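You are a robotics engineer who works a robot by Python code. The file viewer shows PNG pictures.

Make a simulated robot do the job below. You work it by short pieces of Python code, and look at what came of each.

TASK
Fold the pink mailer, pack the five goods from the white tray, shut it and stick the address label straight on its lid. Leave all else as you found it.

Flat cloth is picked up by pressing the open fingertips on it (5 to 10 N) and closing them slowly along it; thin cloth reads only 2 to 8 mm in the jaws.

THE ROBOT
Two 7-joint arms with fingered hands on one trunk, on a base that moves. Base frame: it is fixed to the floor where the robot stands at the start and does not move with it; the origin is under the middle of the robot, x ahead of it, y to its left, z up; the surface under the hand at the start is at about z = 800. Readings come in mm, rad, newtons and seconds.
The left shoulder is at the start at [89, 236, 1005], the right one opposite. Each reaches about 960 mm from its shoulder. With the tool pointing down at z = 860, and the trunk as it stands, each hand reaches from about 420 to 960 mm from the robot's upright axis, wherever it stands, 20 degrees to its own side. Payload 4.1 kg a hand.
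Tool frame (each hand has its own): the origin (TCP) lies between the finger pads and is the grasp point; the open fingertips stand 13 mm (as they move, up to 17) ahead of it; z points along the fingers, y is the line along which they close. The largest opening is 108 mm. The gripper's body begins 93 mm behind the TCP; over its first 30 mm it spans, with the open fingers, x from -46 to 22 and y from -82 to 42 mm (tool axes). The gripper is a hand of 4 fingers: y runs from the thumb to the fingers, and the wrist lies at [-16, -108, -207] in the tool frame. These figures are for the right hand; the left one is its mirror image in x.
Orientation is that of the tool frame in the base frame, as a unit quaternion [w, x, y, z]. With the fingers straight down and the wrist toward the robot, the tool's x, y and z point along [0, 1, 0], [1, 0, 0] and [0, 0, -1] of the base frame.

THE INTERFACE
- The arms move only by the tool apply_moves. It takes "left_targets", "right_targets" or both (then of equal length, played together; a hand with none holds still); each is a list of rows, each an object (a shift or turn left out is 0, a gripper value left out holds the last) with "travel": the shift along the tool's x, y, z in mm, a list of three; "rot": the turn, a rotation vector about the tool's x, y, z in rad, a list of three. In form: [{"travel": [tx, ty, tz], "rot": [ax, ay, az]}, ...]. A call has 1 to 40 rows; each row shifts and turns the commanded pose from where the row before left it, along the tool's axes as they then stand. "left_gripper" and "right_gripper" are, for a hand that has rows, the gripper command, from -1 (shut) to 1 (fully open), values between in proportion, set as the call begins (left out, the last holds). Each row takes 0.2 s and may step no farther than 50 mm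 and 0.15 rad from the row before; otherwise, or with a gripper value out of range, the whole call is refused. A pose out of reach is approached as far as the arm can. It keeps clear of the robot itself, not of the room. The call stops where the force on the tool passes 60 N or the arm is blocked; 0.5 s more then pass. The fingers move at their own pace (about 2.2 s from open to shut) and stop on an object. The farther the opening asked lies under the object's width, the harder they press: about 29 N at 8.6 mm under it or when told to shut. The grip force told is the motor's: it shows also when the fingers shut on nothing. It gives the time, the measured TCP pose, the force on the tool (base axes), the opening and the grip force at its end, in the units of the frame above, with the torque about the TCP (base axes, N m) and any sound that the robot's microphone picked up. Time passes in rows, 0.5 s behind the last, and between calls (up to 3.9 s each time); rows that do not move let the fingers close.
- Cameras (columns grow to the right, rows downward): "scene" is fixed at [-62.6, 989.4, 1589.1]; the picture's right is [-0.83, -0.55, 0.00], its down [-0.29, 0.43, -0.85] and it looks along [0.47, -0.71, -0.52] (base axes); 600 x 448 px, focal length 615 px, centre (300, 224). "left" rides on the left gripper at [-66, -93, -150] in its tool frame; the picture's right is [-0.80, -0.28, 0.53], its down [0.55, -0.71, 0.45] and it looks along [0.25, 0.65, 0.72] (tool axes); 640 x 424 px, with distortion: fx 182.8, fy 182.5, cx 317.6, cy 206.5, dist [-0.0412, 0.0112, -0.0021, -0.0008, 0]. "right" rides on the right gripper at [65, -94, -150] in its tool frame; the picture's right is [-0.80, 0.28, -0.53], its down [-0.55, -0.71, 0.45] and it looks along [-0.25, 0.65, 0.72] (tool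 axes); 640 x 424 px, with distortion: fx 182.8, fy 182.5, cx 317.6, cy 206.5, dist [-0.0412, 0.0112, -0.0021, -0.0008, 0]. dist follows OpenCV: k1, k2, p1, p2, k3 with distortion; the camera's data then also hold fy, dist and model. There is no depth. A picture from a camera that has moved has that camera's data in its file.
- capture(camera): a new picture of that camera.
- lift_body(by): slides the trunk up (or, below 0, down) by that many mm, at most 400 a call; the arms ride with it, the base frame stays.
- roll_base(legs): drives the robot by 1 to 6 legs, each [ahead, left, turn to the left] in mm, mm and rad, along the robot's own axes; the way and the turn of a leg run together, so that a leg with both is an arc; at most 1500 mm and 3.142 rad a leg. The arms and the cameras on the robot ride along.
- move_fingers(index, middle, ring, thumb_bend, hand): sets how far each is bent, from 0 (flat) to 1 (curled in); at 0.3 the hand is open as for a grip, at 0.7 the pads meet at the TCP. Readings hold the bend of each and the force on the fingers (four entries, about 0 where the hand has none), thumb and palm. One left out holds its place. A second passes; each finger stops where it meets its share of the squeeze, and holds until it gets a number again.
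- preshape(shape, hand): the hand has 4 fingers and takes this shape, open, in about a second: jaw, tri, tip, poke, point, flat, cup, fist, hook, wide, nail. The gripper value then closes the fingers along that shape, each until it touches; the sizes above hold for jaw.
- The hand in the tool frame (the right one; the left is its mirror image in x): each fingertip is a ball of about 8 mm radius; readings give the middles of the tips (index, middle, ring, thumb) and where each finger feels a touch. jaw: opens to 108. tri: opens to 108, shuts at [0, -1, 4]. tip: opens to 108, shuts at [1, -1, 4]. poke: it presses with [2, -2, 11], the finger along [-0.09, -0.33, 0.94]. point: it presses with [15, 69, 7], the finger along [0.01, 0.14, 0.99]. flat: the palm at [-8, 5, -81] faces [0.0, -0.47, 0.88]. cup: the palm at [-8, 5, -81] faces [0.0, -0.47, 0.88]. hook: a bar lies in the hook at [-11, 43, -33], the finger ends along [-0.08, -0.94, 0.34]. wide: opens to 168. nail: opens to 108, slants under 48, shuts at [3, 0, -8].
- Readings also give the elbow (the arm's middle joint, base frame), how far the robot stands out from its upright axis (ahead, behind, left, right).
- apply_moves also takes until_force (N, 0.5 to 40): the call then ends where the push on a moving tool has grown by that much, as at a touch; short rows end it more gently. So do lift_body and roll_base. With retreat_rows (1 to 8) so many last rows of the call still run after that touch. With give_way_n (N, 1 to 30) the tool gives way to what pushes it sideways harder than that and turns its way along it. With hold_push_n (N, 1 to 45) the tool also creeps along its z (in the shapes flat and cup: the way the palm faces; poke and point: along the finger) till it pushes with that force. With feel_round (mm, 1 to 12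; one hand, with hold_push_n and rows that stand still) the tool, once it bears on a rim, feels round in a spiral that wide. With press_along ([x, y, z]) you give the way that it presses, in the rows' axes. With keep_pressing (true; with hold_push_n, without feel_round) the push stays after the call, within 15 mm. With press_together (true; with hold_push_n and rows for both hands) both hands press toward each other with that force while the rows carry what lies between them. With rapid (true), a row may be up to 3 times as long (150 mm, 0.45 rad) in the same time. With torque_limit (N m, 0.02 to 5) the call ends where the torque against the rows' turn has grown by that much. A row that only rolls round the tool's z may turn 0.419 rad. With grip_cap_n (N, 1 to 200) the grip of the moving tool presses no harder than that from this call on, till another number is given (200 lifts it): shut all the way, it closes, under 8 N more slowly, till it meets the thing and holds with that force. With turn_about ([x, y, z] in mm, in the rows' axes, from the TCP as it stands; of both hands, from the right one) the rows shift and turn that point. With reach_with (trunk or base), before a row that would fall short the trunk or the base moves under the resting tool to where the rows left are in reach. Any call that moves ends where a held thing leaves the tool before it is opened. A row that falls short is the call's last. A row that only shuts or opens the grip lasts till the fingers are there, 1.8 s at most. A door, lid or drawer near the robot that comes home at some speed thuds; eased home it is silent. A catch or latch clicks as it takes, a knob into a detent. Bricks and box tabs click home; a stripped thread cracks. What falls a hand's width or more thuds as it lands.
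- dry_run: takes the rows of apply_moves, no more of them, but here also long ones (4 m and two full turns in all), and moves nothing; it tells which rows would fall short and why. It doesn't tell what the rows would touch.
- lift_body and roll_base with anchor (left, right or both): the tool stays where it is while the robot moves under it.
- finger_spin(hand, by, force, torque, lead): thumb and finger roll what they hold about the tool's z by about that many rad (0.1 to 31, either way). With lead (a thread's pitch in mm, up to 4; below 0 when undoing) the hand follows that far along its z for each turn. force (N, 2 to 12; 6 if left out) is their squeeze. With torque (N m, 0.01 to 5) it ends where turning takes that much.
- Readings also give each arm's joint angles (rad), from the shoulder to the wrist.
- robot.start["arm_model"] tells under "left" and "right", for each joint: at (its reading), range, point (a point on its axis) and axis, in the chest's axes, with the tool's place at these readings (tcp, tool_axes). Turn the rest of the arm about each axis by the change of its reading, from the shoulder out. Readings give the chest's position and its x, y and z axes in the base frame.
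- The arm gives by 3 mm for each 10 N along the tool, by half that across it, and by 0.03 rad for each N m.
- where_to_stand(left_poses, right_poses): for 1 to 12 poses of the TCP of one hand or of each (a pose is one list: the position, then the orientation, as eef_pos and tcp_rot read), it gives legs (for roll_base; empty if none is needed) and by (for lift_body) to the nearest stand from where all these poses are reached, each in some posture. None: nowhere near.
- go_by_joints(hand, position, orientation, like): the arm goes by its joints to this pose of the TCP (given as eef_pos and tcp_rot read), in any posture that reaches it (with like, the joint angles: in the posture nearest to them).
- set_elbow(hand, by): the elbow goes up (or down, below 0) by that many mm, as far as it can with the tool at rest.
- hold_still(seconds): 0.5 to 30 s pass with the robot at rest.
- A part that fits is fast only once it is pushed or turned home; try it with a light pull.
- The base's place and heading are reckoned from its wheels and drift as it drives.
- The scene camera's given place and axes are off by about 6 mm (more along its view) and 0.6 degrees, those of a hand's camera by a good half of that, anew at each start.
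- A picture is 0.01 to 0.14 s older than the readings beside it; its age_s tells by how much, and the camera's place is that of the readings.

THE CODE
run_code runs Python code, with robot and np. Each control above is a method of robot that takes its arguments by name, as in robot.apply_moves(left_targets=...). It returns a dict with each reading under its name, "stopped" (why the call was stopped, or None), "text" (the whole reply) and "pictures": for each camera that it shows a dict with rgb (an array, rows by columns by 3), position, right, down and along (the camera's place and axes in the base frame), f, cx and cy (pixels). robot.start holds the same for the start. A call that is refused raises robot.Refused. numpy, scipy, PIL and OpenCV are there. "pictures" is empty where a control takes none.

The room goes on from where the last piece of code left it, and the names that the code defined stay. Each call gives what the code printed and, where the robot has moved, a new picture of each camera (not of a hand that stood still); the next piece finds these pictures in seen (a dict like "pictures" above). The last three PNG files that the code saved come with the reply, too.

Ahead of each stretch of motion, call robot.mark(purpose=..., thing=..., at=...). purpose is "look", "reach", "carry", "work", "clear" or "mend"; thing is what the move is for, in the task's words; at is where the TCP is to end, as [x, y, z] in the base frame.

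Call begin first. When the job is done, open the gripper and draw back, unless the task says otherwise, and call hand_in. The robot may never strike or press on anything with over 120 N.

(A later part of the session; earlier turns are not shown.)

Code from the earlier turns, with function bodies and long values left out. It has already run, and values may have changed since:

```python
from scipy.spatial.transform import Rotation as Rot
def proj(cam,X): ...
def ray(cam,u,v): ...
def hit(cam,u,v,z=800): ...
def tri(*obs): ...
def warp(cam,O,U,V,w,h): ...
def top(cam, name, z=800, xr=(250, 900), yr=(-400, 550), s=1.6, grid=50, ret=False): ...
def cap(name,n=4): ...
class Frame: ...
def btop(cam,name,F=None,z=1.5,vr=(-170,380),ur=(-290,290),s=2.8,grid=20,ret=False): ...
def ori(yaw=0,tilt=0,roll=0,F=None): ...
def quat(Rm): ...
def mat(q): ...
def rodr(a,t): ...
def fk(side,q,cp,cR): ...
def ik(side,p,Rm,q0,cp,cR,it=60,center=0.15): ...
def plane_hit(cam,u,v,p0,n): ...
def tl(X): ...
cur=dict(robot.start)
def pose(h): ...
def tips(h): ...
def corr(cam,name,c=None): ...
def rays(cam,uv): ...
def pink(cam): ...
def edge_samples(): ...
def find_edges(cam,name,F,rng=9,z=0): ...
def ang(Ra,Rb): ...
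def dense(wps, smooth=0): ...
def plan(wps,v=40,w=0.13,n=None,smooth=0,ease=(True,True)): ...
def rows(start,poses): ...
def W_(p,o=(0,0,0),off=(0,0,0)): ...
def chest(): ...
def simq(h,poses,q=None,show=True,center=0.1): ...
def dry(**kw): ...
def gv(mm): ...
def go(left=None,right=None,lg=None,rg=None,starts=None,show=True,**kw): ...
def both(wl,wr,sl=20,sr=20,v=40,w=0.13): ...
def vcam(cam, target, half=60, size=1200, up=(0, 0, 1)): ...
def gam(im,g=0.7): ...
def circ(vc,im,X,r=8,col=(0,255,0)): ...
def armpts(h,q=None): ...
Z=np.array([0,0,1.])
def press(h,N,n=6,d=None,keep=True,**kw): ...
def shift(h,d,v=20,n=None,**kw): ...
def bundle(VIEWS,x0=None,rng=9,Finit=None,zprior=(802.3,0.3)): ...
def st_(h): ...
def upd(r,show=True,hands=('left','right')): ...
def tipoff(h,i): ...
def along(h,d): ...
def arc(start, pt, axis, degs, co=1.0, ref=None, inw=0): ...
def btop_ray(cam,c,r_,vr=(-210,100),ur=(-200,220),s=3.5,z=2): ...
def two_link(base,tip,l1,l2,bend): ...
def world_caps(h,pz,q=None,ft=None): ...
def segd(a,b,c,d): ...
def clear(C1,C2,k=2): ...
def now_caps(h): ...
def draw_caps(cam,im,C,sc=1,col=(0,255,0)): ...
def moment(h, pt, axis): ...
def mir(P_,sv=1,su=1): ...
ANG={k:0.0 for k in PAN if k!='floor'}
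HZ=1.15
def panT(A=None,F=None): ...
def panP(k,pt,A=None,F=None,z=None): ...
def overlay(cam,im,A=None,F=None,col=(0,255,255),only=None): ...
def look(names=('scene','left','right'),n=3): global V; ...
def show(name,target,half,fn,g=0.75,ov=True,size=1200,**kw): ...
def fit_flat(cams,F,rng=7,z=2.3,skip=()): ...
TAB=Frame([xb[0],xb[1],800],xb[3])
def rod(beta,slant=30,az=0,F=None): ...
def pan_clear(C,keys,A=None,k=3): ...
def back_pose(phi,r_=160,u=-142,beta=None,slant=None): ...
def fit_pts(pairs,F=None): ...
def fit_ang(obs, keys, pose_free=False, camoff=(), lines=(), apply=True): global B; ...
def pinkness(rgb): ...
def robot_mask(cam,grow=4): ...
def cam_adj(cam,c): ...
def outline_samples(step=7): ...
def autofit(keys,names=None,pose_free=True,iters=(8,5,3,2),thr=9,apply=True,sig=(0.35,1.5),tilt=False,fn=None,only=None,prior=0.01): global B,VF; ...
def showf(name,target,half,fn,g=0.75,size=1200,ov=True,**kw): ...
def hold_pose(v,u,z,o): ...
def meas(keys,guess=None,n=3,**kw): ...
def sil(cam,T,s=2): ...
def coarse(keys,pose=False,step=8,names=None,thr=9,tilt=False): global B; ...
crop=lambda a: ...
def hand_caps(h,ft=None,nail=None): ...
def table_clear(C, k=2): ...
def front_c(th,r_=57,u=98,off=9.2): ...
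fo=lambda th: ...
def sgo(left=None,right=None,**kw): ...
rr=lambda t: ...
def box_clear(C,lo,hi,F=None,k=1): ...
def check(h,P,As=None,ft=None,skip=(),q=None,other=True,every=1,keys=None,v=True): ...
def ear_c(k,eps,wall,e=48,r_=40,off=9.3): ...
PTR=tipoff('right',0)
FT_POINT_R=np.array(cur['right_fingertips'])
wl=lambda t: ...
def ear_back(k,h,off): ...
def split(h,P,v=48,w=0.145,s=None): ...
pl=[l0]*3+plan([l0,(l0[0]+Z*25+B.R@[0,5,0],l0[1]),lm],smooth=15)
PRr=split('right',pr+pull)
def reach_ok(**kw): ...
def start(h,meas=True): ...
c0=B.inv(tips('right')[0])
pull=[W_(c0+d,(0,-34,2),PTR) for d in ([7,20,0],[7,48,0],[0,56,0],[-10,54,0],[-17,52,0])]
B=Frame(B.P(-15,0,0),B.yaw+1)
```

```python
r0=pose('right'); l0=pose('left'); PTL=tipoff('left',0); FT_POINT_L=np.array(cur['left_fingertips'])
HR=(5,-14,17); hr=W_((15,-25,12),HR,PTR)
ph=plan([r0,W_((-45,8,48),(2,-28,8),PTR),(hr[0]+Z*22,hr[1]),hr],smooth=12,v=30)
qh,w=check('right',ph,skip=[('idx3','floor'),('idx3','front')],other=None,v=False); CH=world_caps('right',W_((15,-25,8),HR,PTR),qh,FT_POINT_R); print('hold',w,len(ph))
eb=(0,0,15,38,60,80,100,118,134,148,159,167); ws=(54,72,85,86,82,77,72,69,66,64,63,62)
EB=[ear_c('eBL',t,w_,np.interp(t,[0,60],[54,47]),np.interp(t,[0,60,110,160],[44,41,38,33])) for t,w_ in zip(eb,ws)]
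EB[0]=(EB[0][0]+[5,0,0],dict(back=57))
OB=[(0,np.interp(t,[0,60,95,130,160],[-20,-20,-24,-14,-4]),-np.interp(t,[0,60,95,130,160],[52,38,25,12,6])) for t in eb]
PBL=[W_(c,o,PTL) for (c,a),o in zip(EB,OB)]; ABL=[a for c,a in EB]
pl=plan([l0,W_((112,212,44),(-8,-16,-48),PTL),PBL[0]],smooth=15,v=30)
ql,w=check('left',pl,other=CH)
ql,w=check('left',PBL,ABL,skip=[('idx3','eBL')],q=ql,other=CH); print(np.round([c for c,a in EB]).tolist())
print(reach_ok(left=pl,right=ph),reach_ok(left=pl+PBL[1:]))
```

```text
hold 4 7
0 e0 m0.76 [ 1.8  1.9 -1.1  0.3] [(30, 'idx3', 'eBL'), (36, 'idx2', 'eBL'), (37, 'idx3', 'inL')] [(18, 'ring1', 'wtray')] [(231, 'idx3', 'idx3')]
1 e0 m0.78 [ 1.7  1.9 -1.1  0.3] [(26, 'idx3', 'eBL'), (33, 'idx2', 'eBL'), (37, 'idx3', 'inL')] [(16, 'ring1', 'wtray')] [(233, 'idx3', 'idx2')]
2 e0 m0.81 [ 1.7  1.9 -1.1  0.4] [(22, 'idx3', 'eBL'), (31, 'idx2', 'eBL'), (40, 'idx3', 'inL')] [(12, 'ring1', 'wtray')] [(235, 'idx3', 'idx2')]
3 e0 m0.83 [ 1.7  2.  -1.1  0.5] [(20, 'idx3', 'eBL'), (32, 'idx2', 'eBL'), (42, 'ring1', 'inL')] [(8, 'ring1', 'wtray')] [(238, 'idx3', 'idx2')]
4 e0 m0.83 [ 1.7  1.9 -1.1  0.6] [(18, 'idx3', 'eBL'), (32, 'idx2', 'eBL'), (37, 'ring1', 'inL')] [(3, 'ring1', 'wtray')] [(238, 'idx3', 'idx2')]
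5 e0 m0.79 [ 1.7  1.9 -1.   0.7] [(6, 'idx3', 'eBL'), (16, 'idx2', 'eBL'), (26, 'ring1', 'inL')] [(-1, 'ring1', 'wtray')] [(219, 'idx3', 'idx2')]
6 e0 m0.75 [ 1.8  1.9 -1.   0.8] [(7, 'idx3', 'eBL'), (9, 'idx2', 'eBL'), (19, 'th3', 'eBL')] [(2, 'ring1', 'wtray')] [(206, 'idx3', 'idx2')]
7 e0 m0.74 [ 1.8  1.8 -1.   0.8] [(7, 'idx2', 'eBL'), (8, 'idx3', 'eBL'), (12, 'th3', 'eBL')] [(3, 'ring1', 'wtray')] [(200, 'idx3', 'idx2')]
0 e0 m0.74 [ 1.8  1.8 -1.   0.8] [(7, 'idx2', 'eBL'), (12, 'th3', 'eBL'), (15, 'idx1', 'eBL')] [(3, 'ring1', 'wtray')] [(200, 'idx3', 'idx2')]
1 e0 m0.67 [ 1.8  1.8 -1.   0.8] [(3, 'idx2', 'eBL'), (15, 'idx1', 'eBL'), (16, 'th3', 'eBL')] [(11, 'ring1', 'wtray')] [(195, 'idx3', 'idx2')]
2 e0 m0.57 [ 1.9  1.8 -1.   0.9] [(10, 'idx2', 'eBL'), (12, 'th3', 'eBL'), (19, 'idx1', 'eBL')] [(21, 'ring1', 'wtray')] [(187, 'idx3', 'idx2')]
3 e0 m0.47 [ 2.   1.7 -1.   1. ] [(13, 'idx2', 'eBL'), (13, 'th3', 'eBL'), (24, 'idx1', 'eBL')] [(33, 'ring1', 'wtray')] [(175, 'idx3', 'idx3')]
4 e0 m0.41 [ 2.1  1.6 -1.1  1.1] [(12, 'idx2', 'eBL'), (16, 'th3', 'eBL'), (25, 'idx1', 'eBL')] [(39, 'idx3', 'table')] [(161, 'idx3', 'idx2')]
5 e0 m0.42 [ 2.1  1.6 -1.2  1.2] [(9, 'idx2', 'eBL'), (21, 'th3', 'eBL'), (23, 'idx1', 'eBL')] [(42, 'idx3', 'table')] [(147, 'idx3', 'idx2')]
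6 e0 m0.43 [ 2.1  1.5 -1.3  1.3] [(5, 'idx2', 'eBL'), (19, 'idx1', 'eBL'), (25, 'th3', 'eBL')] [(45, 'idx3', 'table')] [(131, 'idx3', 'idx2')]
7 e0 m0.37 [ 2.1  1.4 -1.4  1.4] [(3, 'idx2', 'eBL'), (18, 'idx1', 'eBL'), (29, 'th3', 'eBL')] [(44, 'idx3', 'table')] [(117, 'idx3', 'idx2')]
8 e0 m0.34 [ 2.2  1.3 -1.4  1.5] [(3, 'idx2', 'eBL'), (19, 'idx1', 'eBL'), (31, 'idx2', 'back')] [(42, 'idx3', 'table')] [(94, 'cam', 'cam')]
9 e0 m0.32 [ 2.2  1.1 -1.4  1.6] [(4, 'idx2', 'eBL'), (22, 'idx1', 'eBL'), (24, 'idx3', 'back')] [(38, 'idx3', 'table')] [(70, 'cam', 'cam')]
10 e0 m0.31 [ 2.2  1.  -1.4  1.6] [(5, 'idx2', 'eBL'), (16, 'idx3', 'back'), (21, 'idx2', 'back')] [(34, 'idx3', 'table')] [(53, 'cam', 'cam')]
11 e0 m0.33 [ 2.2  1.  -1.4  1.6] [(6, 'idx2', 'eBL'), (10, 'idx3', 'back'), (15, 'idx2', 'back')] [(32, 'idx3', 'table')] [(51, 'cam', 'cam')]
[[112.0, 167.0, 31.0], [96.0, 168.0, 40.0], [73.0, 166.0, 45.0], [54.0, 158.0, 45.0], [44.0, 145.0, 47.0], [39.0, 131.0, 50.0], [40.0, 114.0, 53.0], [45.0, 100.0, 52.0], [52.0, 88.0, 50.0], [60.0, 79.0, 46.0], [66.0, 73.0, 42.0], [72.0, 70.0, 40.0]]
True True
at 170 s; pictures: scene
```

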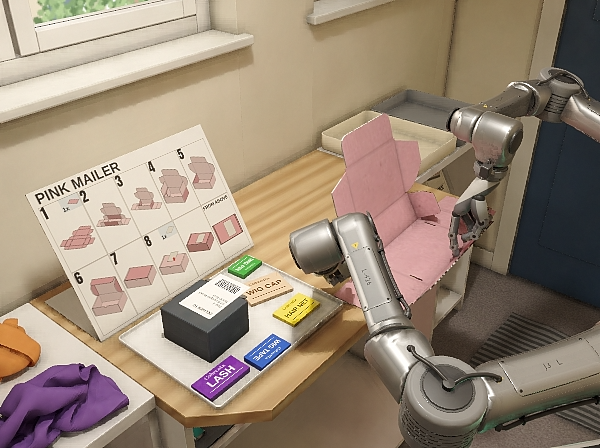

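```python
robot.mark(purpose='reach',thing='pink mailer',at=[float(a) for a in PBL[0][0]])
r=sgo(left=pl,right=ph)
robot.mark(purpose='work',thing='pink mailer',at=[float(a) for a in PBL[-1][0]])
p,Rm=pose('right'); r=go(right=[(p,Rm)]*6,hold_push_n=18,press_along=[float(a) for a in Rm.T@-Z],keep_pressing=True)
assert cur['right_contact_force'][2]>12
r=sgo(left=split('left',PBL[1:]+[PBL[-1]]*3))
ANG.update(back=60,eBL=165); look(n=2); coarse(['back','lid'],step=2,pose=True); autofit(['back','lid','front'],iters=(4,3,2)); print(TAB.inv(B.o),B.yaw-TAB.yaw)
va=showf('scene',(0,0,40),220,'a.png'); vb=showf('left',(50,80,40),130,'b.png'); vc_=showf('right',(60,80,40),130,'c.png')
```

```text
t 171.8 stopped: None | 
  left box [ 48.  195.2  34.5] F [0.1 0.5 0.4] w 103.5 g 0.0 ff [0.0, 0.0, 0.0, 0.0, 0.1, 0.0]
  right box [-52.9 -51.6  22.4] F [-0.6 -0.2  0.3] w 103.9 g 0.2 ff [0.7, 0.1, 0.0, 0.1, 0.1, 0.1]
  tips [[111.6, 167.0, 31.6], [89.6, 200.5, 52.5]] touch None [] mean [0. 0. 0.]
  tips [[10.7, -26.9, 11.3], [-11.5, -43.5, 45.1]] touch [[11.6, 73.8, 6.2], None, None, None] [[15.2, -27.3, 2.6]] mean [0. 0. 0.]
   left rows 8 meas-aim [-0.7 -0.3  0.4] deg 0.23
   right rows 8 meas-aim [-2.4 -0.8 -0.8] deg 0.34
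t 173.2 stopped: None | 
  right box [-51.1 -50.8  19.8] F [-5.2 -3.1 16.9] w 103.9 g 0.1 ff [16.0, 0.0, 0.0, 0.1, 0.1, 0.0]
  tips [[12.6, -24.7, 11.6], [-10.5, -43.1, 44.0]] touch [[11.6, 74.1, 6.2], None, None, None] [[18.0, -26.4, 2.7]] mean [-3.04 -2.65 13.42]
   right rows 6 meas-aim [ 1.8  0.8 -2.6] deg 2.12
t 177.4 stopped: None | 
  left box [ 5.7 84.9 44.8] F [-0.2  0.4 -0.3] w 0.0 g 0.0 ff [0.6, 0.0, 0.0, 0.0, 0.0, 0.1]
  tips [[73.5, 69.5, 40.9], [41.5, 77.0, 72.0]] touch [[-20.0, 74.6, 5.3], None, None, None] [[79.8, 64.0, 36.3]] mean [-0.44 -0.13  0.3 ]
   left rows 15 meas-aim [ 1.3 -0.4  1.6] deg 0.19
coarse [55.5 22.2  3.   1.   0. ]
{'back': (57.6, 0.8), 'lid': (18.6, 1.0), 'front': (57.1, 0.6)} pose [ 0.7 -0.6 -0.2] n {'scene': 142, 'left': 51, 'right': 91} med 0.32
  cams {'scene': [-0.0, -0.1, -0.1, -0.1, 0.1, -0.0], 'left': [-0.0, -0.1, -0.0, -0.1, -0.4, 0.9], 'right': [-0.0, 0.2, -0.0, 0.1, 0.5, -1.4]}
[-145.05467306   16.85630163    0.        ] 2.063186325930639
at 177 s; pictures: scene, right, left, a.png, b.png, c.png
```

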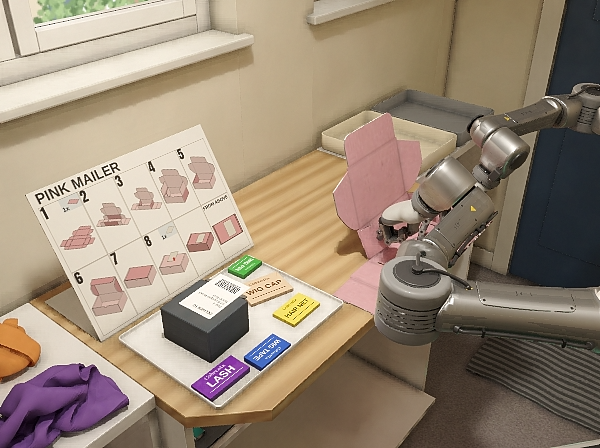

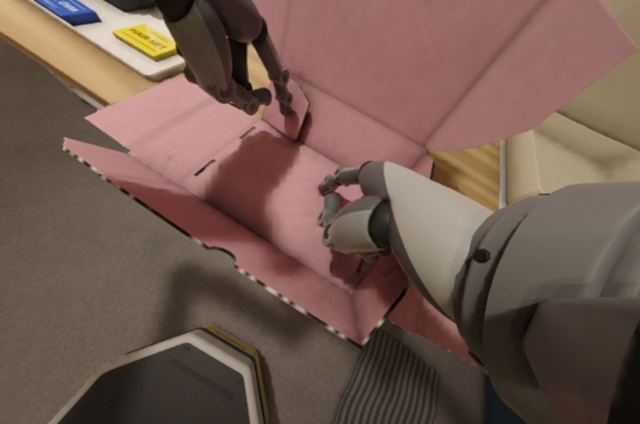

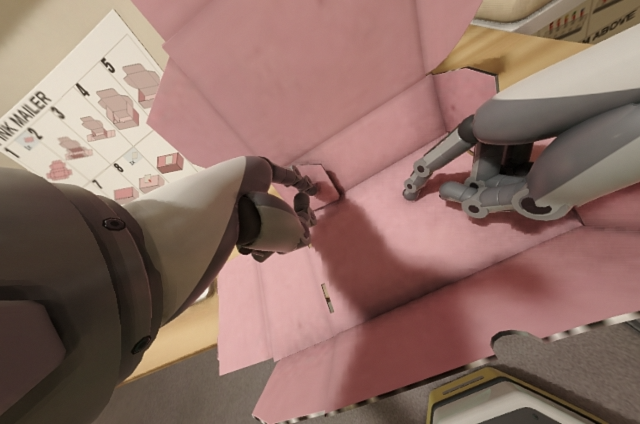

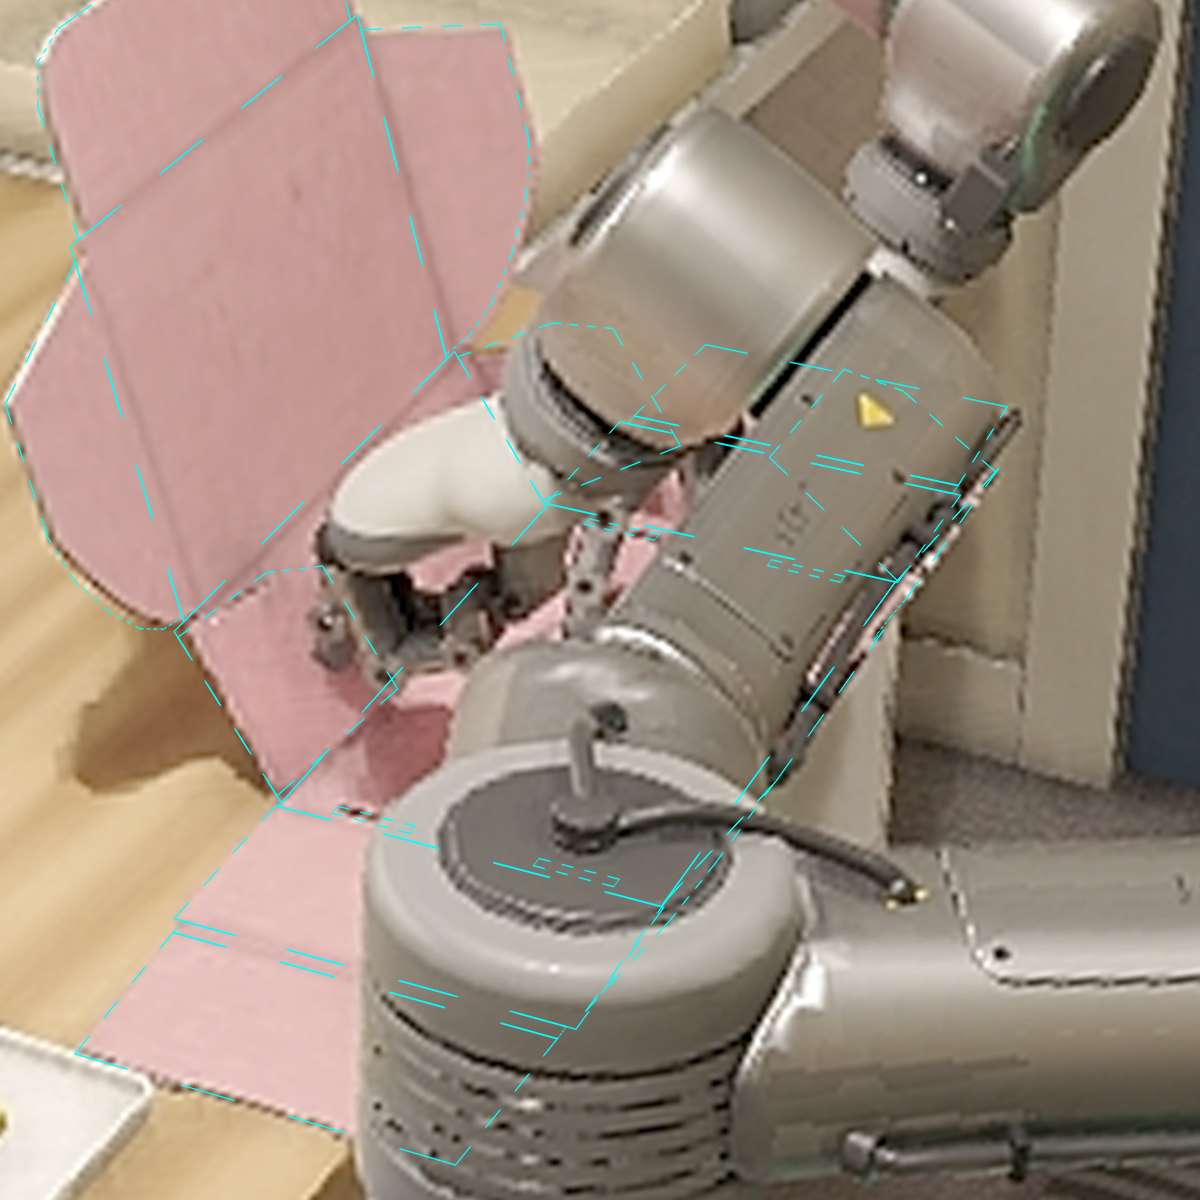

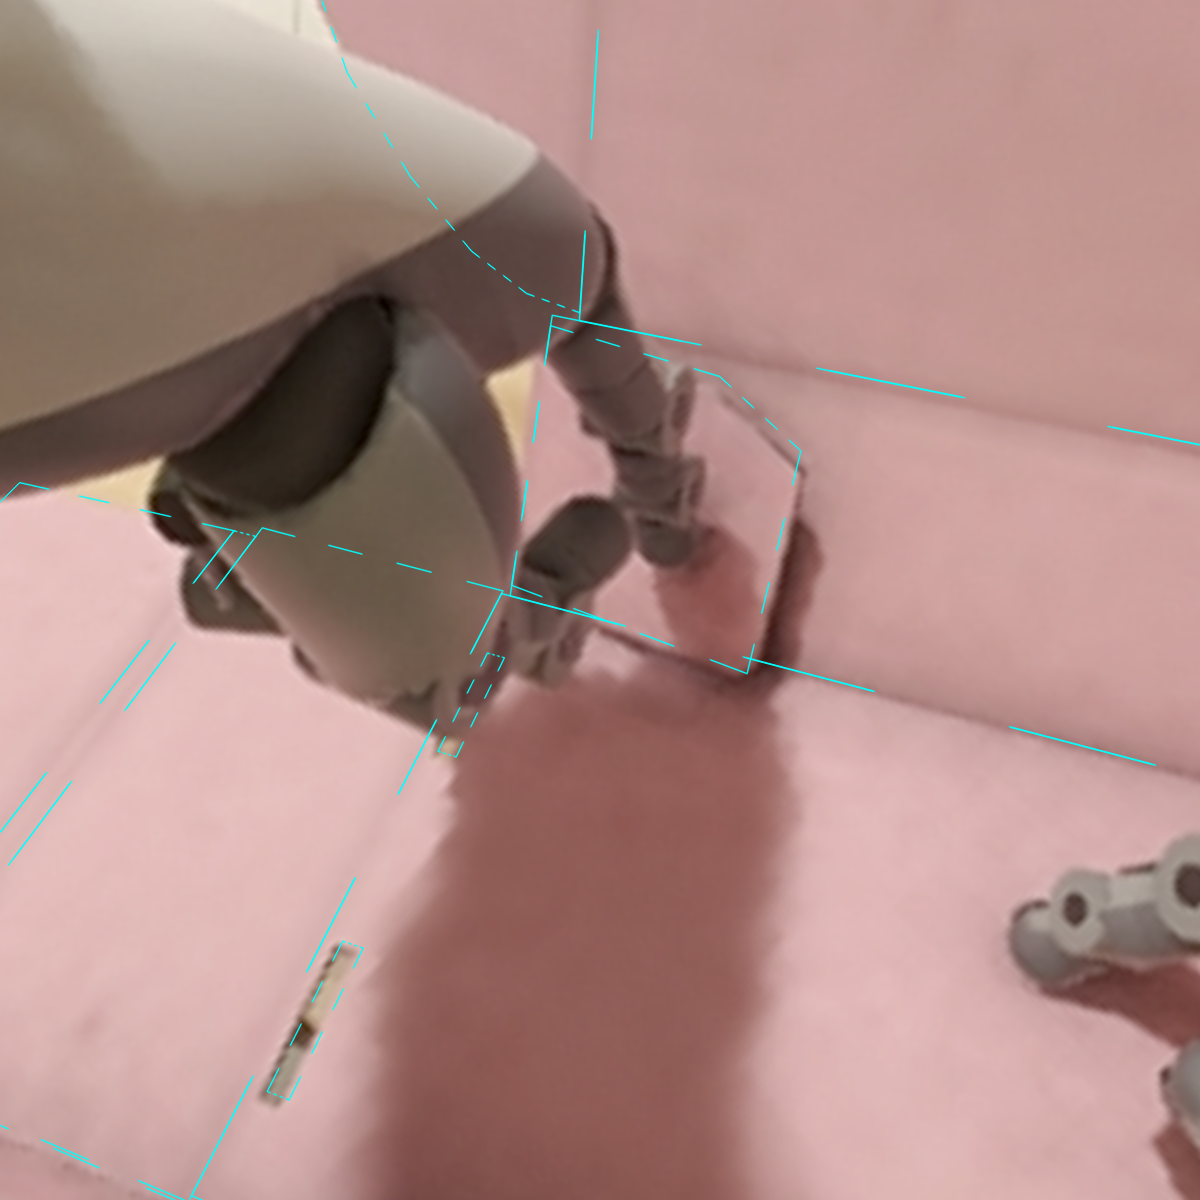

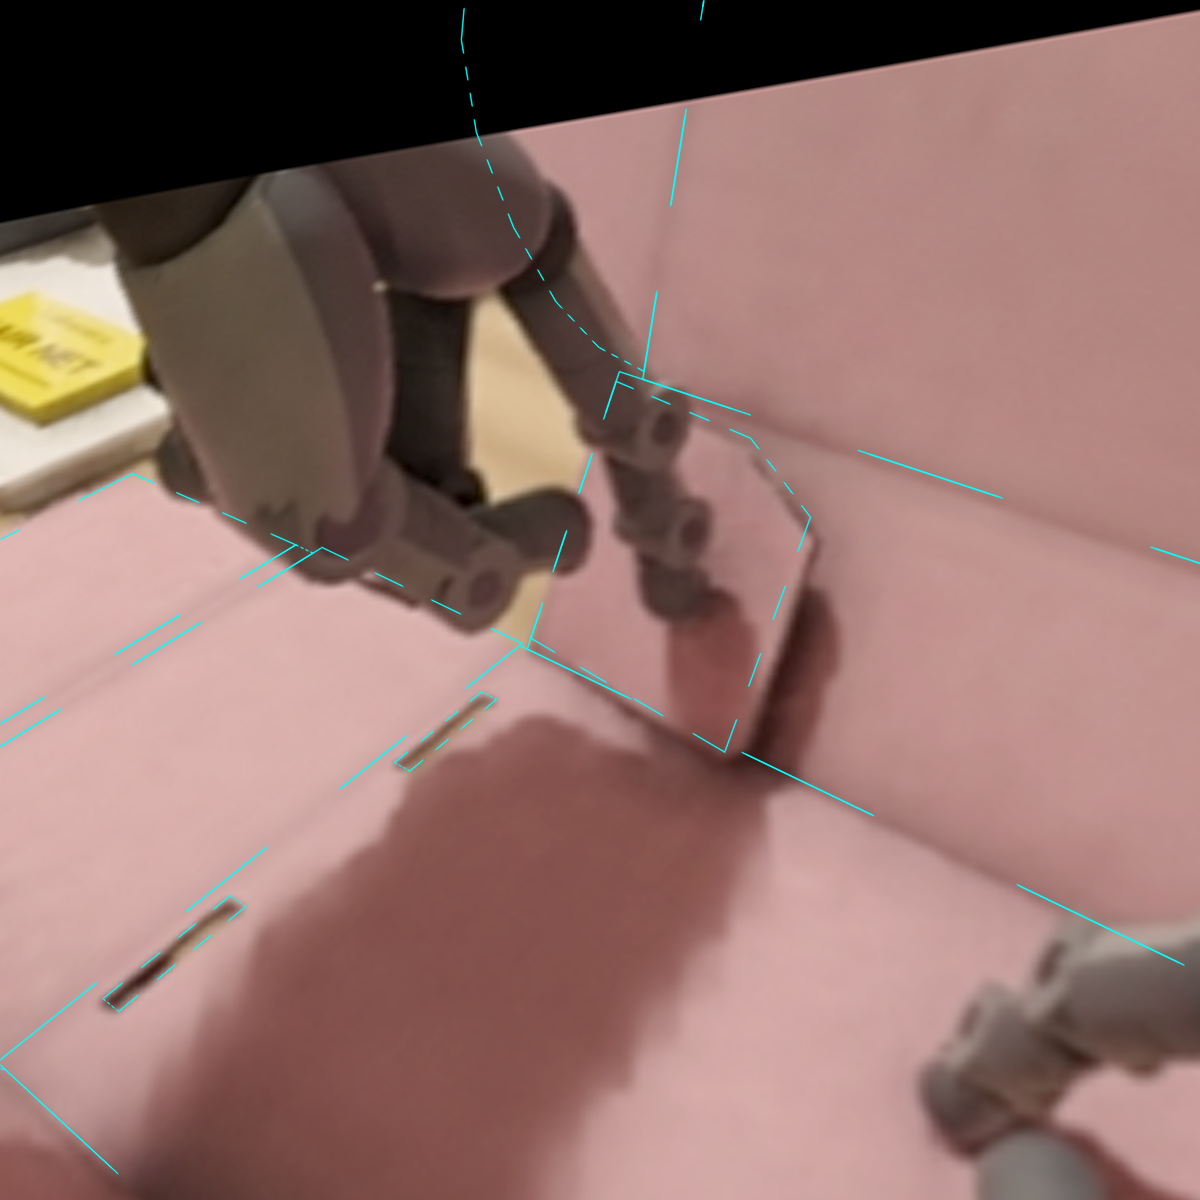

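```python
PTL=tipoff('left',0); ANG.update(eBL=86,back=58,front=57.5)
ret=[(t,ear_c('eBL',t,59,47,np.interp(t,[80,150],[42,36]))) for t in (148,125,100,80)]
P1=[W_(c,(0,np.interp(t,[80,150],[-20,-8]),-np.interp(t,[80,150],[32,9])),PTL) for t,(c,a) in ret]; A1=[a for t,(c,a) in ret]
def wall_c(k,th,u,r_=45,off=9.3):
    sv=1 if k=='back' else -1; return B.inv(panP(k,(sv*(74+r_),u),dict(ANG,**{k:th}),z=HZ-off))
P2=[W_((85,138,46),(0,-20,-42),PTL),W_((120,130,40),(0,-20,-50),PTL),W_((120,106,36),(0,-20,-52),PTL)]; A2=[{}]*3
P3=[W_(wall_c('back',t,104)+[1,0,0],(0,-20,-52),PTL) for t in (68,79,84)]; A3=[dict(back=t) for t in (68,79,84)]
P4=[W_((100,112,46),(0,-20,-52),PTL),W_((96,146,48),(0,-20,-50),PTL)]; A4=[dict(back=75)]*2
q,w=check('left',P1+P2+P3+P4,A1+A2+A3+A4,skip=[('idx3','eBL'),('idx3','back')])
ANG.update(back=74)
P5=plan([P4[-1],W_((20,180,72),(0,-19,-32),PTL),W_((-95,166,92),(0,-18,-10),PTL),W_((-140,160,72),(0,-17,-4),PTL),W_((-128,159,40),(0,-16,-3),PTL)],smooth=18,v=40,ease=(False,False))
q,w=check('left',P5,q=q)
ef=(0,12,35,57,78,98,116,132,146,157,165); wf=(72,86,86,82,77,72,68,64,61,59,58)
EF=[ear_c('eFL',t,w_,46,np.interp(t,[0,60,110,160],[35,37,41,43])) for t,w_ in zip(ef,wf)]
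OF=[(0,np.interp(t,[0,45,85,120],[-15,-16,-24,-33]),-np.interp(t,[0,45,85,130],[4,12,14,5])) for t in ef]
PF=[W_(c,o,PTL) for (c,a),o in zip(EF,OF)]
q,w=check('left',PF,[a for c,a in EF],skip=[('idx3','eFL')],q=q)
ALL=split('left',P1+P2+P3+P4+P5+PF); print(len(ALL),reach_ok(left=ALL))
```

```text
0 e0 m0.36 [ 2.2  1.2 -1.4  1.5] [(6, 'idx2', 'eBL'), (25, 'idx1', 'eBL'), (28, 'idx2', 'back')] [(41, 'idx3', 'table')] [(84, 'cam', 'cam')]
1 e0 m0.36 [ 2.2  1.3 -1.2  1.5] [(6, 'idx2', 'eBL'), (24, 'idx1', 'eBL'), (34, 'th3', 'eBL')] [(48, 'idx3', 'table')] [(116, 'idx3', 'idx2')]
2 e0 m0.40 [ 2.1  1.5 -1.1  1.3] [(8, 'idx2', 'eBL'), (24, 'idx1', 'eBL'), (27, 'th3', 'eBL')] [(52, 'idx3', 'table')] [(135, 'idx3', 'idx2')]
3 e0 m0.47 [ 2.   1.6 -1.   1.2] [(9, 'idx2', 'eBL'), (22, 'th3', 'eBL'), (24, 'idx1', 'eBL')] [(52, 'idx3', 'table')] [(152, 'idx3', 'idx2')]
4 e0 m0.59 [ 1.9  1.7 -0.9  1. ] [(20, 'idx2', 'dustL'), (22, 'idx3', 'dustL'), (23, 'idx1', 'dustL')] [(38, 'idx3', 'table')] [(165, 'idx3', 'idx2')]
5 e0 m0.75 [ 1.8  1.8 -0.9  0.9] [(17, 'idx1', 'dustL'), (18, 'idx2', 'dustL'), (21, 'idx3', 'dustL')] [(28, 'palm', 'wtray')] [(172, 'idx3', 'idx2')]
6 e0 m0.74 [ 1.8  1.8 -0.8  0.9] [(6, 'idx1', 'dustL'), (8, 'idx2', 'dustL'), (13, 'idx2', 'back')] [(24, 'ring1', 'table')] [(152, 'idx3', 'idx2')]
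7 e0 m0.65 [ 1.9  1.8 -0.8  1. ] [(5, 'idx1', 'dustL'), (5, 'idx2', 'back'), (5, 'idx2', 'eBL')] [(28, 'ring1', 'table')] [(140, 'idx3', 'idx2')]
8 e0 m0.62 [ 1.9  1.8 -0.8  1. ] [(7, 'idx2', 'back'), (7, 'idx2', 'eBL'), (8, 'idx1', 'dustL')] [(32, 'ring1', 'table')] [(137, 'idx3', 'idx2')]
9 e0 m0.61 [ 1.9  1.8 -0.8  1. ] [(8, 'idx2', 'back'), (8, 'idx2', 'eBL'), (10, 'idx1', 'dustL')] [(33, 'ring1', 'table')] [(135, 'idx3', 'idx2')]
10 e0 m0.66 [ 1.9  1.8 -0.9  0.9] [(12, 'idx1', 'dustL'), (13, 'idx2', 'back'), (13, 'idx2', 'dustL')] [(34, 'ring1', 'table')] [(147, 'idx3', 'idx2')]
11 e0 m0.67 [ 1.8  1.8 -0.9  0.9] [(28, 'idx3', 'dustL'), (29, 'idx2', 'dustL'), (30, 'idx1', 'dustL')] [(29, 'palm', 'wtray')] [(176, 'idx3', 'idx2')]
0 e0 m0.54 [ 2.   1.8 -1.   1. ] [(28, 'idx2', 'dustL'), (30, 'idx3', 'dustL'), (31, 'idx1', 'dustL')] [(42, 'ring1', 'wtray')] [(180, 'idx3', 'idx2')]
1 e0 m0.43 [ 2.1  1.7 -1.   1.1] [(44, 'idx3', 'eBL'), (46, 'idx2', 'dustL'), (47, 'idx3', 'dustL')] [(53, 'ring1', 'wtray')] [(189, 'idx3', 'idx2')]
2 e0 m0.31 [ 2.2  1.7 -1.1  1.2] [(51, 'idx3', 'eBL'), (60, 'idx2', 'eBL'), (63, 'idx3', 'outL')] [(66, 'idx3', 'table')] [(196, 'idx3', 'idx2')]
3 e0 m0.19 [ 2.3  1.6 -1.2  1.3] [(65, 'idx3', 'eBL'), (68, 'idx2', 'eBL'), (69, 'idx3', 'outL')] [(72, 'idx3', 'table')] [(199, 'idx3', 'idx3')]
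4 e0 m0.08 [ 2.4  1.6 -1.3  1.4] [(47, 'idx3', 'eFL'), (62, 'th3', 'eFL'), (64, 'idx2', 'eFL')] [(80, 'idx3', 'table')] [(206, 'idx3', 'th3')]
5 e23 m0.03 [ 2.5  1.6 -1.9  1.5] [(24, 'idx3', 'eFL'), (43, 'idx2', 'eFL'), (51, 'idx3', 'front')] [(96, 'idx3', 'table')] [(200, 'cam', 'cam')]
6 e86 m0.03 [ 2.5  1.6 -2.   1.7] [(13, 'idx3', 'eFL'), (24, 'idx2', 'eFL'), (42, 'idx3', 'front')] [(106, 'idx3', 'table')] [(191, 'palm', 'cam')]
7 e112 m0.03 [ 2.5  1.4 -2.   1.7] [(-1, 'idx2', 'eFL'), (0, 'idx3', 'eFL'), (19, 'idx1', 'eFL')] [(88, 'idx3', 'table')] [(175, 'cam', 'cam')]
0 e62 m0.03 [ 2.5  1.3 -2.   1.6] [(-7, 'idx2', 'eFL'), (0, 'idx1', 'eFL'), (15, 'th3', 'eFL')] [(54, 'idx3', 'table')] [(161, 'cam', 'cam')]
1 e28 m0.03 [ 2.5  1.3 -2.   1.5] [(-10, 'idx2', 'eFL'), (3, 'idx1', 'eFL'), (24, 'th3', 'eFL')] [(43, 'idx3', 'table')] [(161, 'cam', 'cam')]
2 e0 m0.04 [ 2.5  1.3 -1.8  1.5] [(-7, 'idx2', 'eFL'), (7, 'idx1', 'eFL'), (24, 'th3', 'eFL')] [(34, 'idx3', 'table')] [(165, 'cam', 'cam')]
3 e0 m0.11 [ 2.4  1.4 -1.6  1.5] [(-4, 'idx2', 'eFL'), (9, 'idx1', 'eFL'), (20, 'th3', 'eFL')] [(35, 'idx3', 'table')] [(162, 'cam', 'cam')]
4 e0 m0.19 [ 2.3  1.5 -1.6  1.4] [(0, 'idx2', 'eFL'), (13, 'idx1', 'eFL'), (17, 'th3', 'eFL')] [(40, 'idx3', 'table')] [(155, 'cam', 'cam')]
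5 e0 m0.27 [ 2.2  1.6 -1.6  1.4] [(5, 'idx2', 'eFL'), (15, 'th3', 'eFL'), (17, 'idx1', 'eFL')] [(46, 'idx3', 'table')] [(137, 'cam', 'cam')]
6 e0 m0.34 [ 2.2  1.7 -1.6  1.5] [(9, 'idx2', 'eFL'), (16, 'th3', 'eFL'), (21, 'idx1', 'eFL')] [(49, 'idx3', 'table')] [(117, 'cam', 'cam')]
7 e0 m0.34 [ 2.2  1.8 -1.6  1.5] [(13, 'idx2', 'eFL'), (16, 'th3', 'eFL'), (25, 'idx1', 'eFL')] [(50, 'idx3', 'table')] [(98, 'cam', 'cam')]
8 e0 m0.32 [ 2.2  1.8 -1.5  1.5] [(16, 'idx2', 'eFL'), (18, 'th3', 'eFL'), (24, 'idx3', 'front')] [(51, 'idx3', 'table')] [(89, 'cam', 'cam')]
9 e0 m0.29 [ 2.2  1.8 -1.5  1.5] [(17, 'idx2', 'eFL'), (17, 'idx3', 'front'), (18, 'th3', 'eFL')] [(52, 'idx3', 'table')] [(83, 'cam', 'cam')]
10 e0 m0.28 [ 2.2  1.8 -1.5  1.6] [(12, 'idx3', 'front'), (18, 'idx2', 'eFL'), (18, 'th3', 'eFL')] [(52, 'idx3', 'table')] [(79, 'cam', 'cam')]
DRY: left hand would fall short: row 21, 22, 23 (row 21: joint 4 at its end (1 is at the shoulder); short by 9.0 mm and 0.035 rad; another posture of the arm reaches the last pose; with reach_with the robot looks for a place from which the rows are in reach)
left fingertips at the last pose, as now bent (base frame): [[271.0, -66.0, 848.0], [244.0, -30.0, 939.0], [246.0, -13.0, 944.0], [259.0, -57.0, 891.0]]
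34 False
at 177 s; pictures: scene
```

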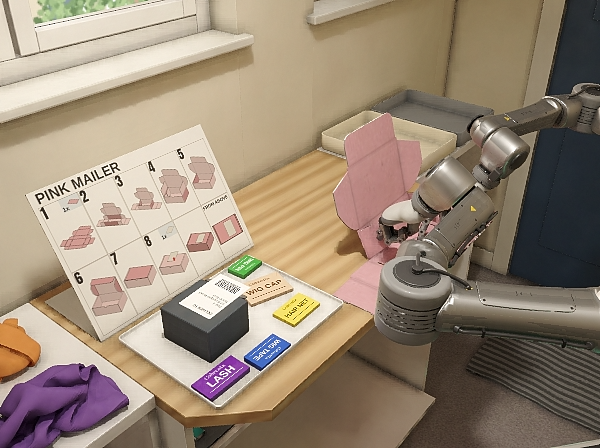

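```python
ANG.update(back=74)
P5=plan([P4[-1],W_((20,182,70),(-22,-16,-28),PTL),W_((-95,172,90),(-50,-12,-2),PTL),W_((-142,166,72),(-58,-10,8),PTL),W_((-130,164,40),(-60,-10,12),PTL)],smooth=14,v=40,ease=(False,False))
q,w=check('left',P1+P2+P3+P4,A1+A2+A3+A4,v=False)
q,w=check('left',P5,q=q)
EF=[ear_c('eFL',t,w_,np.interp(t,[0,60],[50,46]),np.interp(t,[0,60,110,160],[35,36,38,38])) for t,w_ in zip(ef,wf)]
OF=[(np.interp(t,[0,90,150],[-60,-65,-72]),np.interp(t,[0,45,85,120],[-10,-8,-16,-30]),np.interp(t,[0,45,85,130],[12,6,-2,-8])) for t in ef]
PF=[W_(c,o,PTL) for (c,a),o in zip(EF,OF)]
q,w=check('left',PF,[a for c,a in EF],skip=[('idx3','eFL')],q=q)
ALL=split('left',P1+P2+P3+P4+P5+PF); print(len(ALL),reach_ok(left=ALL))
```

```text
0 e0 m0.65 [ 1.9  1.8 -1.   0.8] [(25, 'idx2', 'dustL'), (26, 'idx3', 'dustL'), (27, 'idx1', 'dustL')] [(38, 'ring1', 'wtray')] [(178, 'idx3', 'idx2')]
1 e0 m0.62 [ 1.9  1.8 -1.1  0.8] [(29, 'idx2', 'dustL'), (30, 'idx1', 'dustL'), (31, 'idx3', 'dustL')] [(41, 'ring1', 'wtray')] [(183, 'idx3', 'idx2')]
2 e0 m0.59 [ 1.9  1.9 -1.2  0.7] [(41, 'idx1', 'dustL'), (41, 'idx2', 'dustL'), (43, 'idx3', 'dustL')] [(46, 'ring1', 'wtray')] [(190, 'idx3', 'idx2')]
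3 e0 m0.56 [ 2.   1.9 -1.2  0.6] [(52, 'idx3', 'eBL'), (55, 'idx1', 'dustL'), (56, 'idx2', 'dustL')] [(55, 'ring1', 'wtray')] [(197, 'idx3', 'idx2')]
4 e0 m0.49 [ 2.   1.8 -1.3  0.6] [(56, 'idx3', 'eBL'), (58, 'idx2', 'eBL'), (64, 'idx3', 'outL')] [(66, 'idx3', 'table')] [(199, 'idx3', 'idx2')]
5 e0 m0.42 [ 2.1  1.8 -1.3  0.5] [(63, 'idx2', 'eBL'), (63, 'idx3', 'eBL'), (68, 'idx3', 'outL')] [(70, 'idx3', 'table')] [(201, 'idx3', 'idx3')]
6 e0 m0.34 [ 2.2  1.8 -1.3  0.5] [(62, 'idx3', 'eFL'), (72, 'idx3', 'outL'), (73, 'idx3', 'topL')] [(74, 'idx3', 'table')] [(204, 'idx3', 'idx3')]
7 e0 m0.26 [ 2.3  1.8 -1.3  0.5] [(45, 'idx3', 'eFL'), (61, 'idx2', 'eFL'), (68, 'th3', 'eFL')] [(81, 'idx3', 'table')] [(209, 'idx2', 'idx1')]
8 e0 m0.18 [ 2.3  1.8 -1.3  0.4] [(31, 'idx3', 'eFL'), (48, 'idx2', 'eFL'), (61, 'idx3', 'front')] [(92, 'idx3', 'table')] [(205, 'idx1', 'cam')]
9 e0 m0.07 [ 2.4  1.7 -1.3  0.4] [(18, 'idx3', 'eFL'), (35, 'idx2', 'eFL'), (51, 'idx3', 'front')] [(102, 'idx3', 'table')] [(199, 'idx1', 'cam')]
10 e34 m0.03 [ 2.5  1.6 -1.8  0.4] [(19, 'idx3', 'eFL'), (30, 'idx2', 'eFL'), (48, 'idx3', 'front')] [(111, 'idx3', 'table')] [(199, 'idx1', 'cam')]
11 e61 m0.03 [ 2.5  1.3 -2.   0.3] [(9, 'idx2', 'eFL'), (11, 'idx3', 'eFL'), (26, 'idx1', 'eFL')] [(90, 'idx3', 'table')] [(203, 'palm', 'cam')]
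0 e3 m0.03 [ 2.5  1.3 -1.8  0.2] [(-7, 'idx2', 'eFL'), (1, 'idx1', 'eFL'), (12, 'th3', 'eFL')] [(54, 'idx3', 'table')] [(196, 'idx2', 'th2')]
1 e0 m0.10 [ 2.4  1.3 -1.7  0.2] [(-4, 'idx2', 'eFL'), (6, 'idx1', 'eFL'), (20, 'th3', 'eFL')] [(43, 'idx3', 'table')] [(191, 'idx2', 'idx3')]
2 e0 m0.19 [ 2.3  1.4 -1.6  0.1] [(-6, 'idx2', 'eFL'), (6, 'idx1', 'eFL'), (25, 'th3', 'eFL')] [(33, 'idx3', 'table')] [(180, 'idx2', 'idx3')]
3 e0 m0.29 [ 2.2  1.5 -1.5  0.1] [(-9, 'idx2', 'eFL'), (4, 'idx1', 'eFL'), (25, 'th3', 'eFL')] [(34, 'idx3', 'table')] [(166, 'idx2', 'idx3')]
4 e0 m0.40 [ 2.1  1.6 -1.5  0.1] [(-9, 'idx2', 'eFL'), (5, 'idx1', 'eFL'), (24, 'th3', 'eFL')] [(39, 'idx3', 'table')] [(152, 'idx2', 'idx3')]
5 e0 m0.42 [ 2.   1.7 -1.6  0.1] [(-8, 'idx2', 'eFL'), (8, 'idx1', 'eFL'), (24, 'th3', 'eFL')] [(43, 'idx3', 'table')] [(137, 'idx2', 'idx2')]
6 e0 m0.38 [ 1.9  1.8 -1.6  0.1] [(-5, 'idx2', 'eFL'), (10, 'idx1', 'eFL'), (25, 'th3', 'eFL')] [(46, 'idx3', 'table')] [(122, 'idx2', 'th3')]
7 e0 m0.40 [ 1.9  1.9 -1.6  0.1] [(0, 'idx2', 'eFL'), (14, 'idx1', 'eFL'), (28, 'th3', 'eFL')] [(46, 'idx3', 'table')] [(112, 'idx2', 'th3')]
8 e0 m0.45 [ 1.9  1.9 -1.6  0.1] [(4, 'idx2', 'eFL'), (20, 'idx1', 'eFL'), (24, 'idx3', 'front')] [(46, 'idx3', 'table')] [(105, 'idx2', 'th2')]
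9 e0 m0.49 [ 1.9  1.9 -1.5  0.1] [(7, 'idx2', 'eFL'), (17, 'idx3', 'front'), (24, 'idx1', 'eFL')] [(47, 'idx3', 'table')] [(100, 'idx2', 'th2')]
10 e0 m0.52 [ 1.9  1.9 -1.5  0.1] [(10, 'idx2', 'eFL'), (12, 'idx3', 'front'), (25, 'idx2', 'front')] [(47, 'idx3', 'table')] [(97, 'idx2', 'th2')]
DRY: left hand would fall short: row 26, 27 (row 26: joint 4 at its end (1 is at the shoulder); short by 10.0 mm and 0.052 rad; another posture of the arm reaches the last pose; with reach_with the robot looks for a place from which the rows are in reach)
left fingertips at the last pose, as now bent (base frame): [[274.0, -67.0, 844.0], [303.0, -23.0, 931.0], [319.0, -19.0, 935.0], [280.0, -50.0, 885.0]]
38 False
at 177 s; pictures: scene
```

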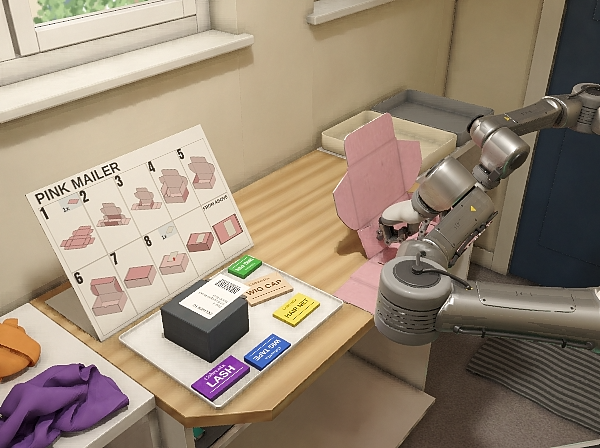

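```python
P5=plan([P4[-1],W_((20,182,70),(-28,-14,-30),PTL),W_((-95,174,88),(-66,-8,-8),PTL),W_((-146,168,70),(-75,-6,-3),PTL),W_((-134,165,38),(-75,-6,0),PTL)],smooth=12,v=42,w=0.14,ease=(False,False))
q,w=check('left',P1+P2+P3+P4,A1+A2+A3+A4,v=False)
q,w=check('left',P5,q=q,every=3)
OF=[(-75,np.interp(t,[0,45,85,125],[-6,-3,-8,-29]),np.interp(t,[0,45,85,130],[2,3,-2,-8])) for t in ef]
PF=[W_(c,o,PTL) for (c,a),o in zip(EF,OF)]
q,w=check('left',PF,[a for c,a in EF],skip=[('idx3','eFL')],q=q,every=2)
ALL=split('left',P1+P2+P3+P4+P5+PF); ok=reach_ok(left=ALL); print(len(ALL),ok)
```

```text
0 e0 m0.66 [ 1.8  1.9 -1.   0.8] [(24, 'idx2', 'dustL'), (26, 'idx3', 'dustL'), (27, 'idx1', 'dustL')] [(37, 'ring1', 'wtray')] [(178, 'idx3', 'idx2')]
3 e0 m0.62 [ 1.9  1.9 -1.2  0.5] [(52, 'idx3', 'eBL'), (53, 'idx1', 'dustL'), (54, 'idx2', 'dustL')] [(49, 'ring1', 'wtray')] [(197, 'idx3', 'idx2')]
6 e0 m0.49 [ 2.   1.9 -1.3  0.2] [(67, 'idx3', 'eFL'), (69, 'idx2', 'eBL'), (70, 'idx3', 'outL')] [(73, 'idx3', 'table')] [(202, 'idx3', 'idx3')]
9 e0 m0.32 [ 2.2  1.9 -1.3 -0. ] [(23, 'idx3', 'eFL'), (40, 'idx2', 'eFL'), (56, 'idx3', 'front')] [(96, 'idx3', 'table')] [(209, 'idx1', 'cam')]
11 e0 m0.14 [ 2.4  1.8 -1.2 -0.1] [(11, 'idx2', 'eFL'), (13, 'idx3', 'eFL'), (24, 'idx1', 'eFL')] [(93, 'idx3', 'table')] [(212, 'idx2', 'th2')]
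0 e0 m0.24 [ 2.3  1.7 -1.2 -0.2] [(-10, 'idx2', 'eFL'), (2, 'idx1', 'eFL'), (6, 'th3', 'eFL')] [(54, 'idx3', 'table')] [(198, 'idx2', 'th2')]
2 e0 m0.34 [ 2.2  1.7 -1.2 -0.2] [(-5, 'idx2', 'eFL'), (7, 'idx1', 'eFL'), (22, 'th3', 'eFL')] [(33, 'idx3', 'table')] [(182, 'idx2', 'idx3')]
4 e0 m0.45 [ 2.1  1.8 -1.3 -0.2] [(-7, 'idx2', 'eFL'), (8, 'idx1', 'eFL'), (29, 'th3', 'eFL')] [(39, 'idx3', 'table')] [(154, 'idx2', 'idx3')]
6 e0 m0.47 [ 1.9  1.9 -1.5 -0.1] [(-5, 'idx2', 'eFL'), (11, 'idx1', 'eFL'), (27, 'th3', 'eFL')] [(46, 'idx3', 'table')] [(123, 'idx2', 'th3')]
8 e0 m0.48 [ 1.9  1.9 -1.5 -0. ] [(4, 'idx2', 'eFL'), (19, 'idx1', 'eFL'), (24, 'idx3', 'front')] [(46, 'idx3', 'table')] [(105, 'idx2', 'th2')]
10 e0 m0.54 [ 1.9  1.9 -1.5  0. ] [(9, 'idx2', 'eFL'), (12, 'idx3', 'front'), (24, 'idx2', 'front')] [(47, 'idx3', 'table')] [(98, 'idx2', 'th2')]
39 True
at 177 s; pictures: scene
```

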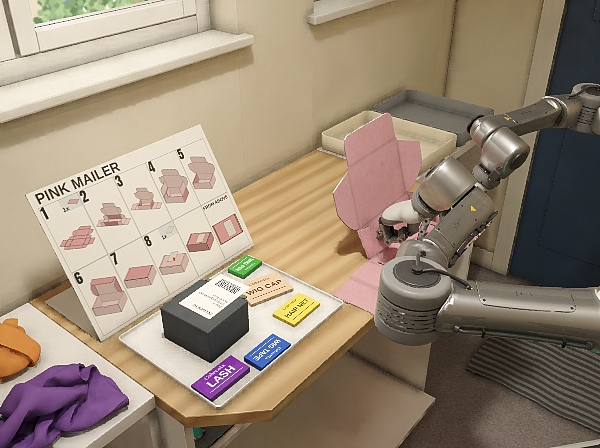

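```python
robot.mark(purpose='work',thing='pink mailer',at=[float(a) for a in PF[-1][0]])
r=sgo(left=ALL+[ALL[-1]])
ANG.update(back=74,front=58,eFL=162,eBL=86); look(n=2); coarse(['back','lid','front'],step=2,pose=True); autofit(['back','lid','front'],iters=(4,3,2)); print(TAB.inv(B.o),B.yaw-TAB.yaw)
vb=showf('left',(-40,80,40),150,'b.png'); vc_=showf('right',(-10,80,40),160,'c.png')
```

```text
t 185.7 stopped: None | 
  left box [-73.6 134.9  73.8] F [0.9 0.1 0.5] w 0.0 g 0.0 ff [0.6, 0.1, 0.0, 0.0, 0.0, 0.1]
  tips [[-77.2, 72.6, 42.9], [-71.5, 90.4, 84.0]] touch [[-20.2, 73.6, 5.0], None, None, None] [[-82.4, 68.3, 37.1]] mean [0. 0. 0.]
   left rows 40 meas-aim [-0.7  1.2 -1.7] deg 0.19
coarse [75.  14.1 65.   0.   0.5  1. ]
{'back': (71.0, 0.8), 'lid': (18.3, 1.0), 'front': (65.2, 0.4)} pose [-1.9  0.2 -0.3] n {'scene': 196, 'left': 78, 'right': 72} med 0.35
  cams {'scene': [-0.1, -0.1, -0.0, -0.1, 0.1, -0.1], 'left': [0.0, -0.2, -0.1, -0.9, 0.3, -0.2], 'right': [0.1, 0.0, -0.0, 0.2, 0.7, -1.1]}
[-147.029051     17.52158899    0.        ] 2.1828578897315625
at 186 s; pictures: scene, right, left, b.png, c.png
```

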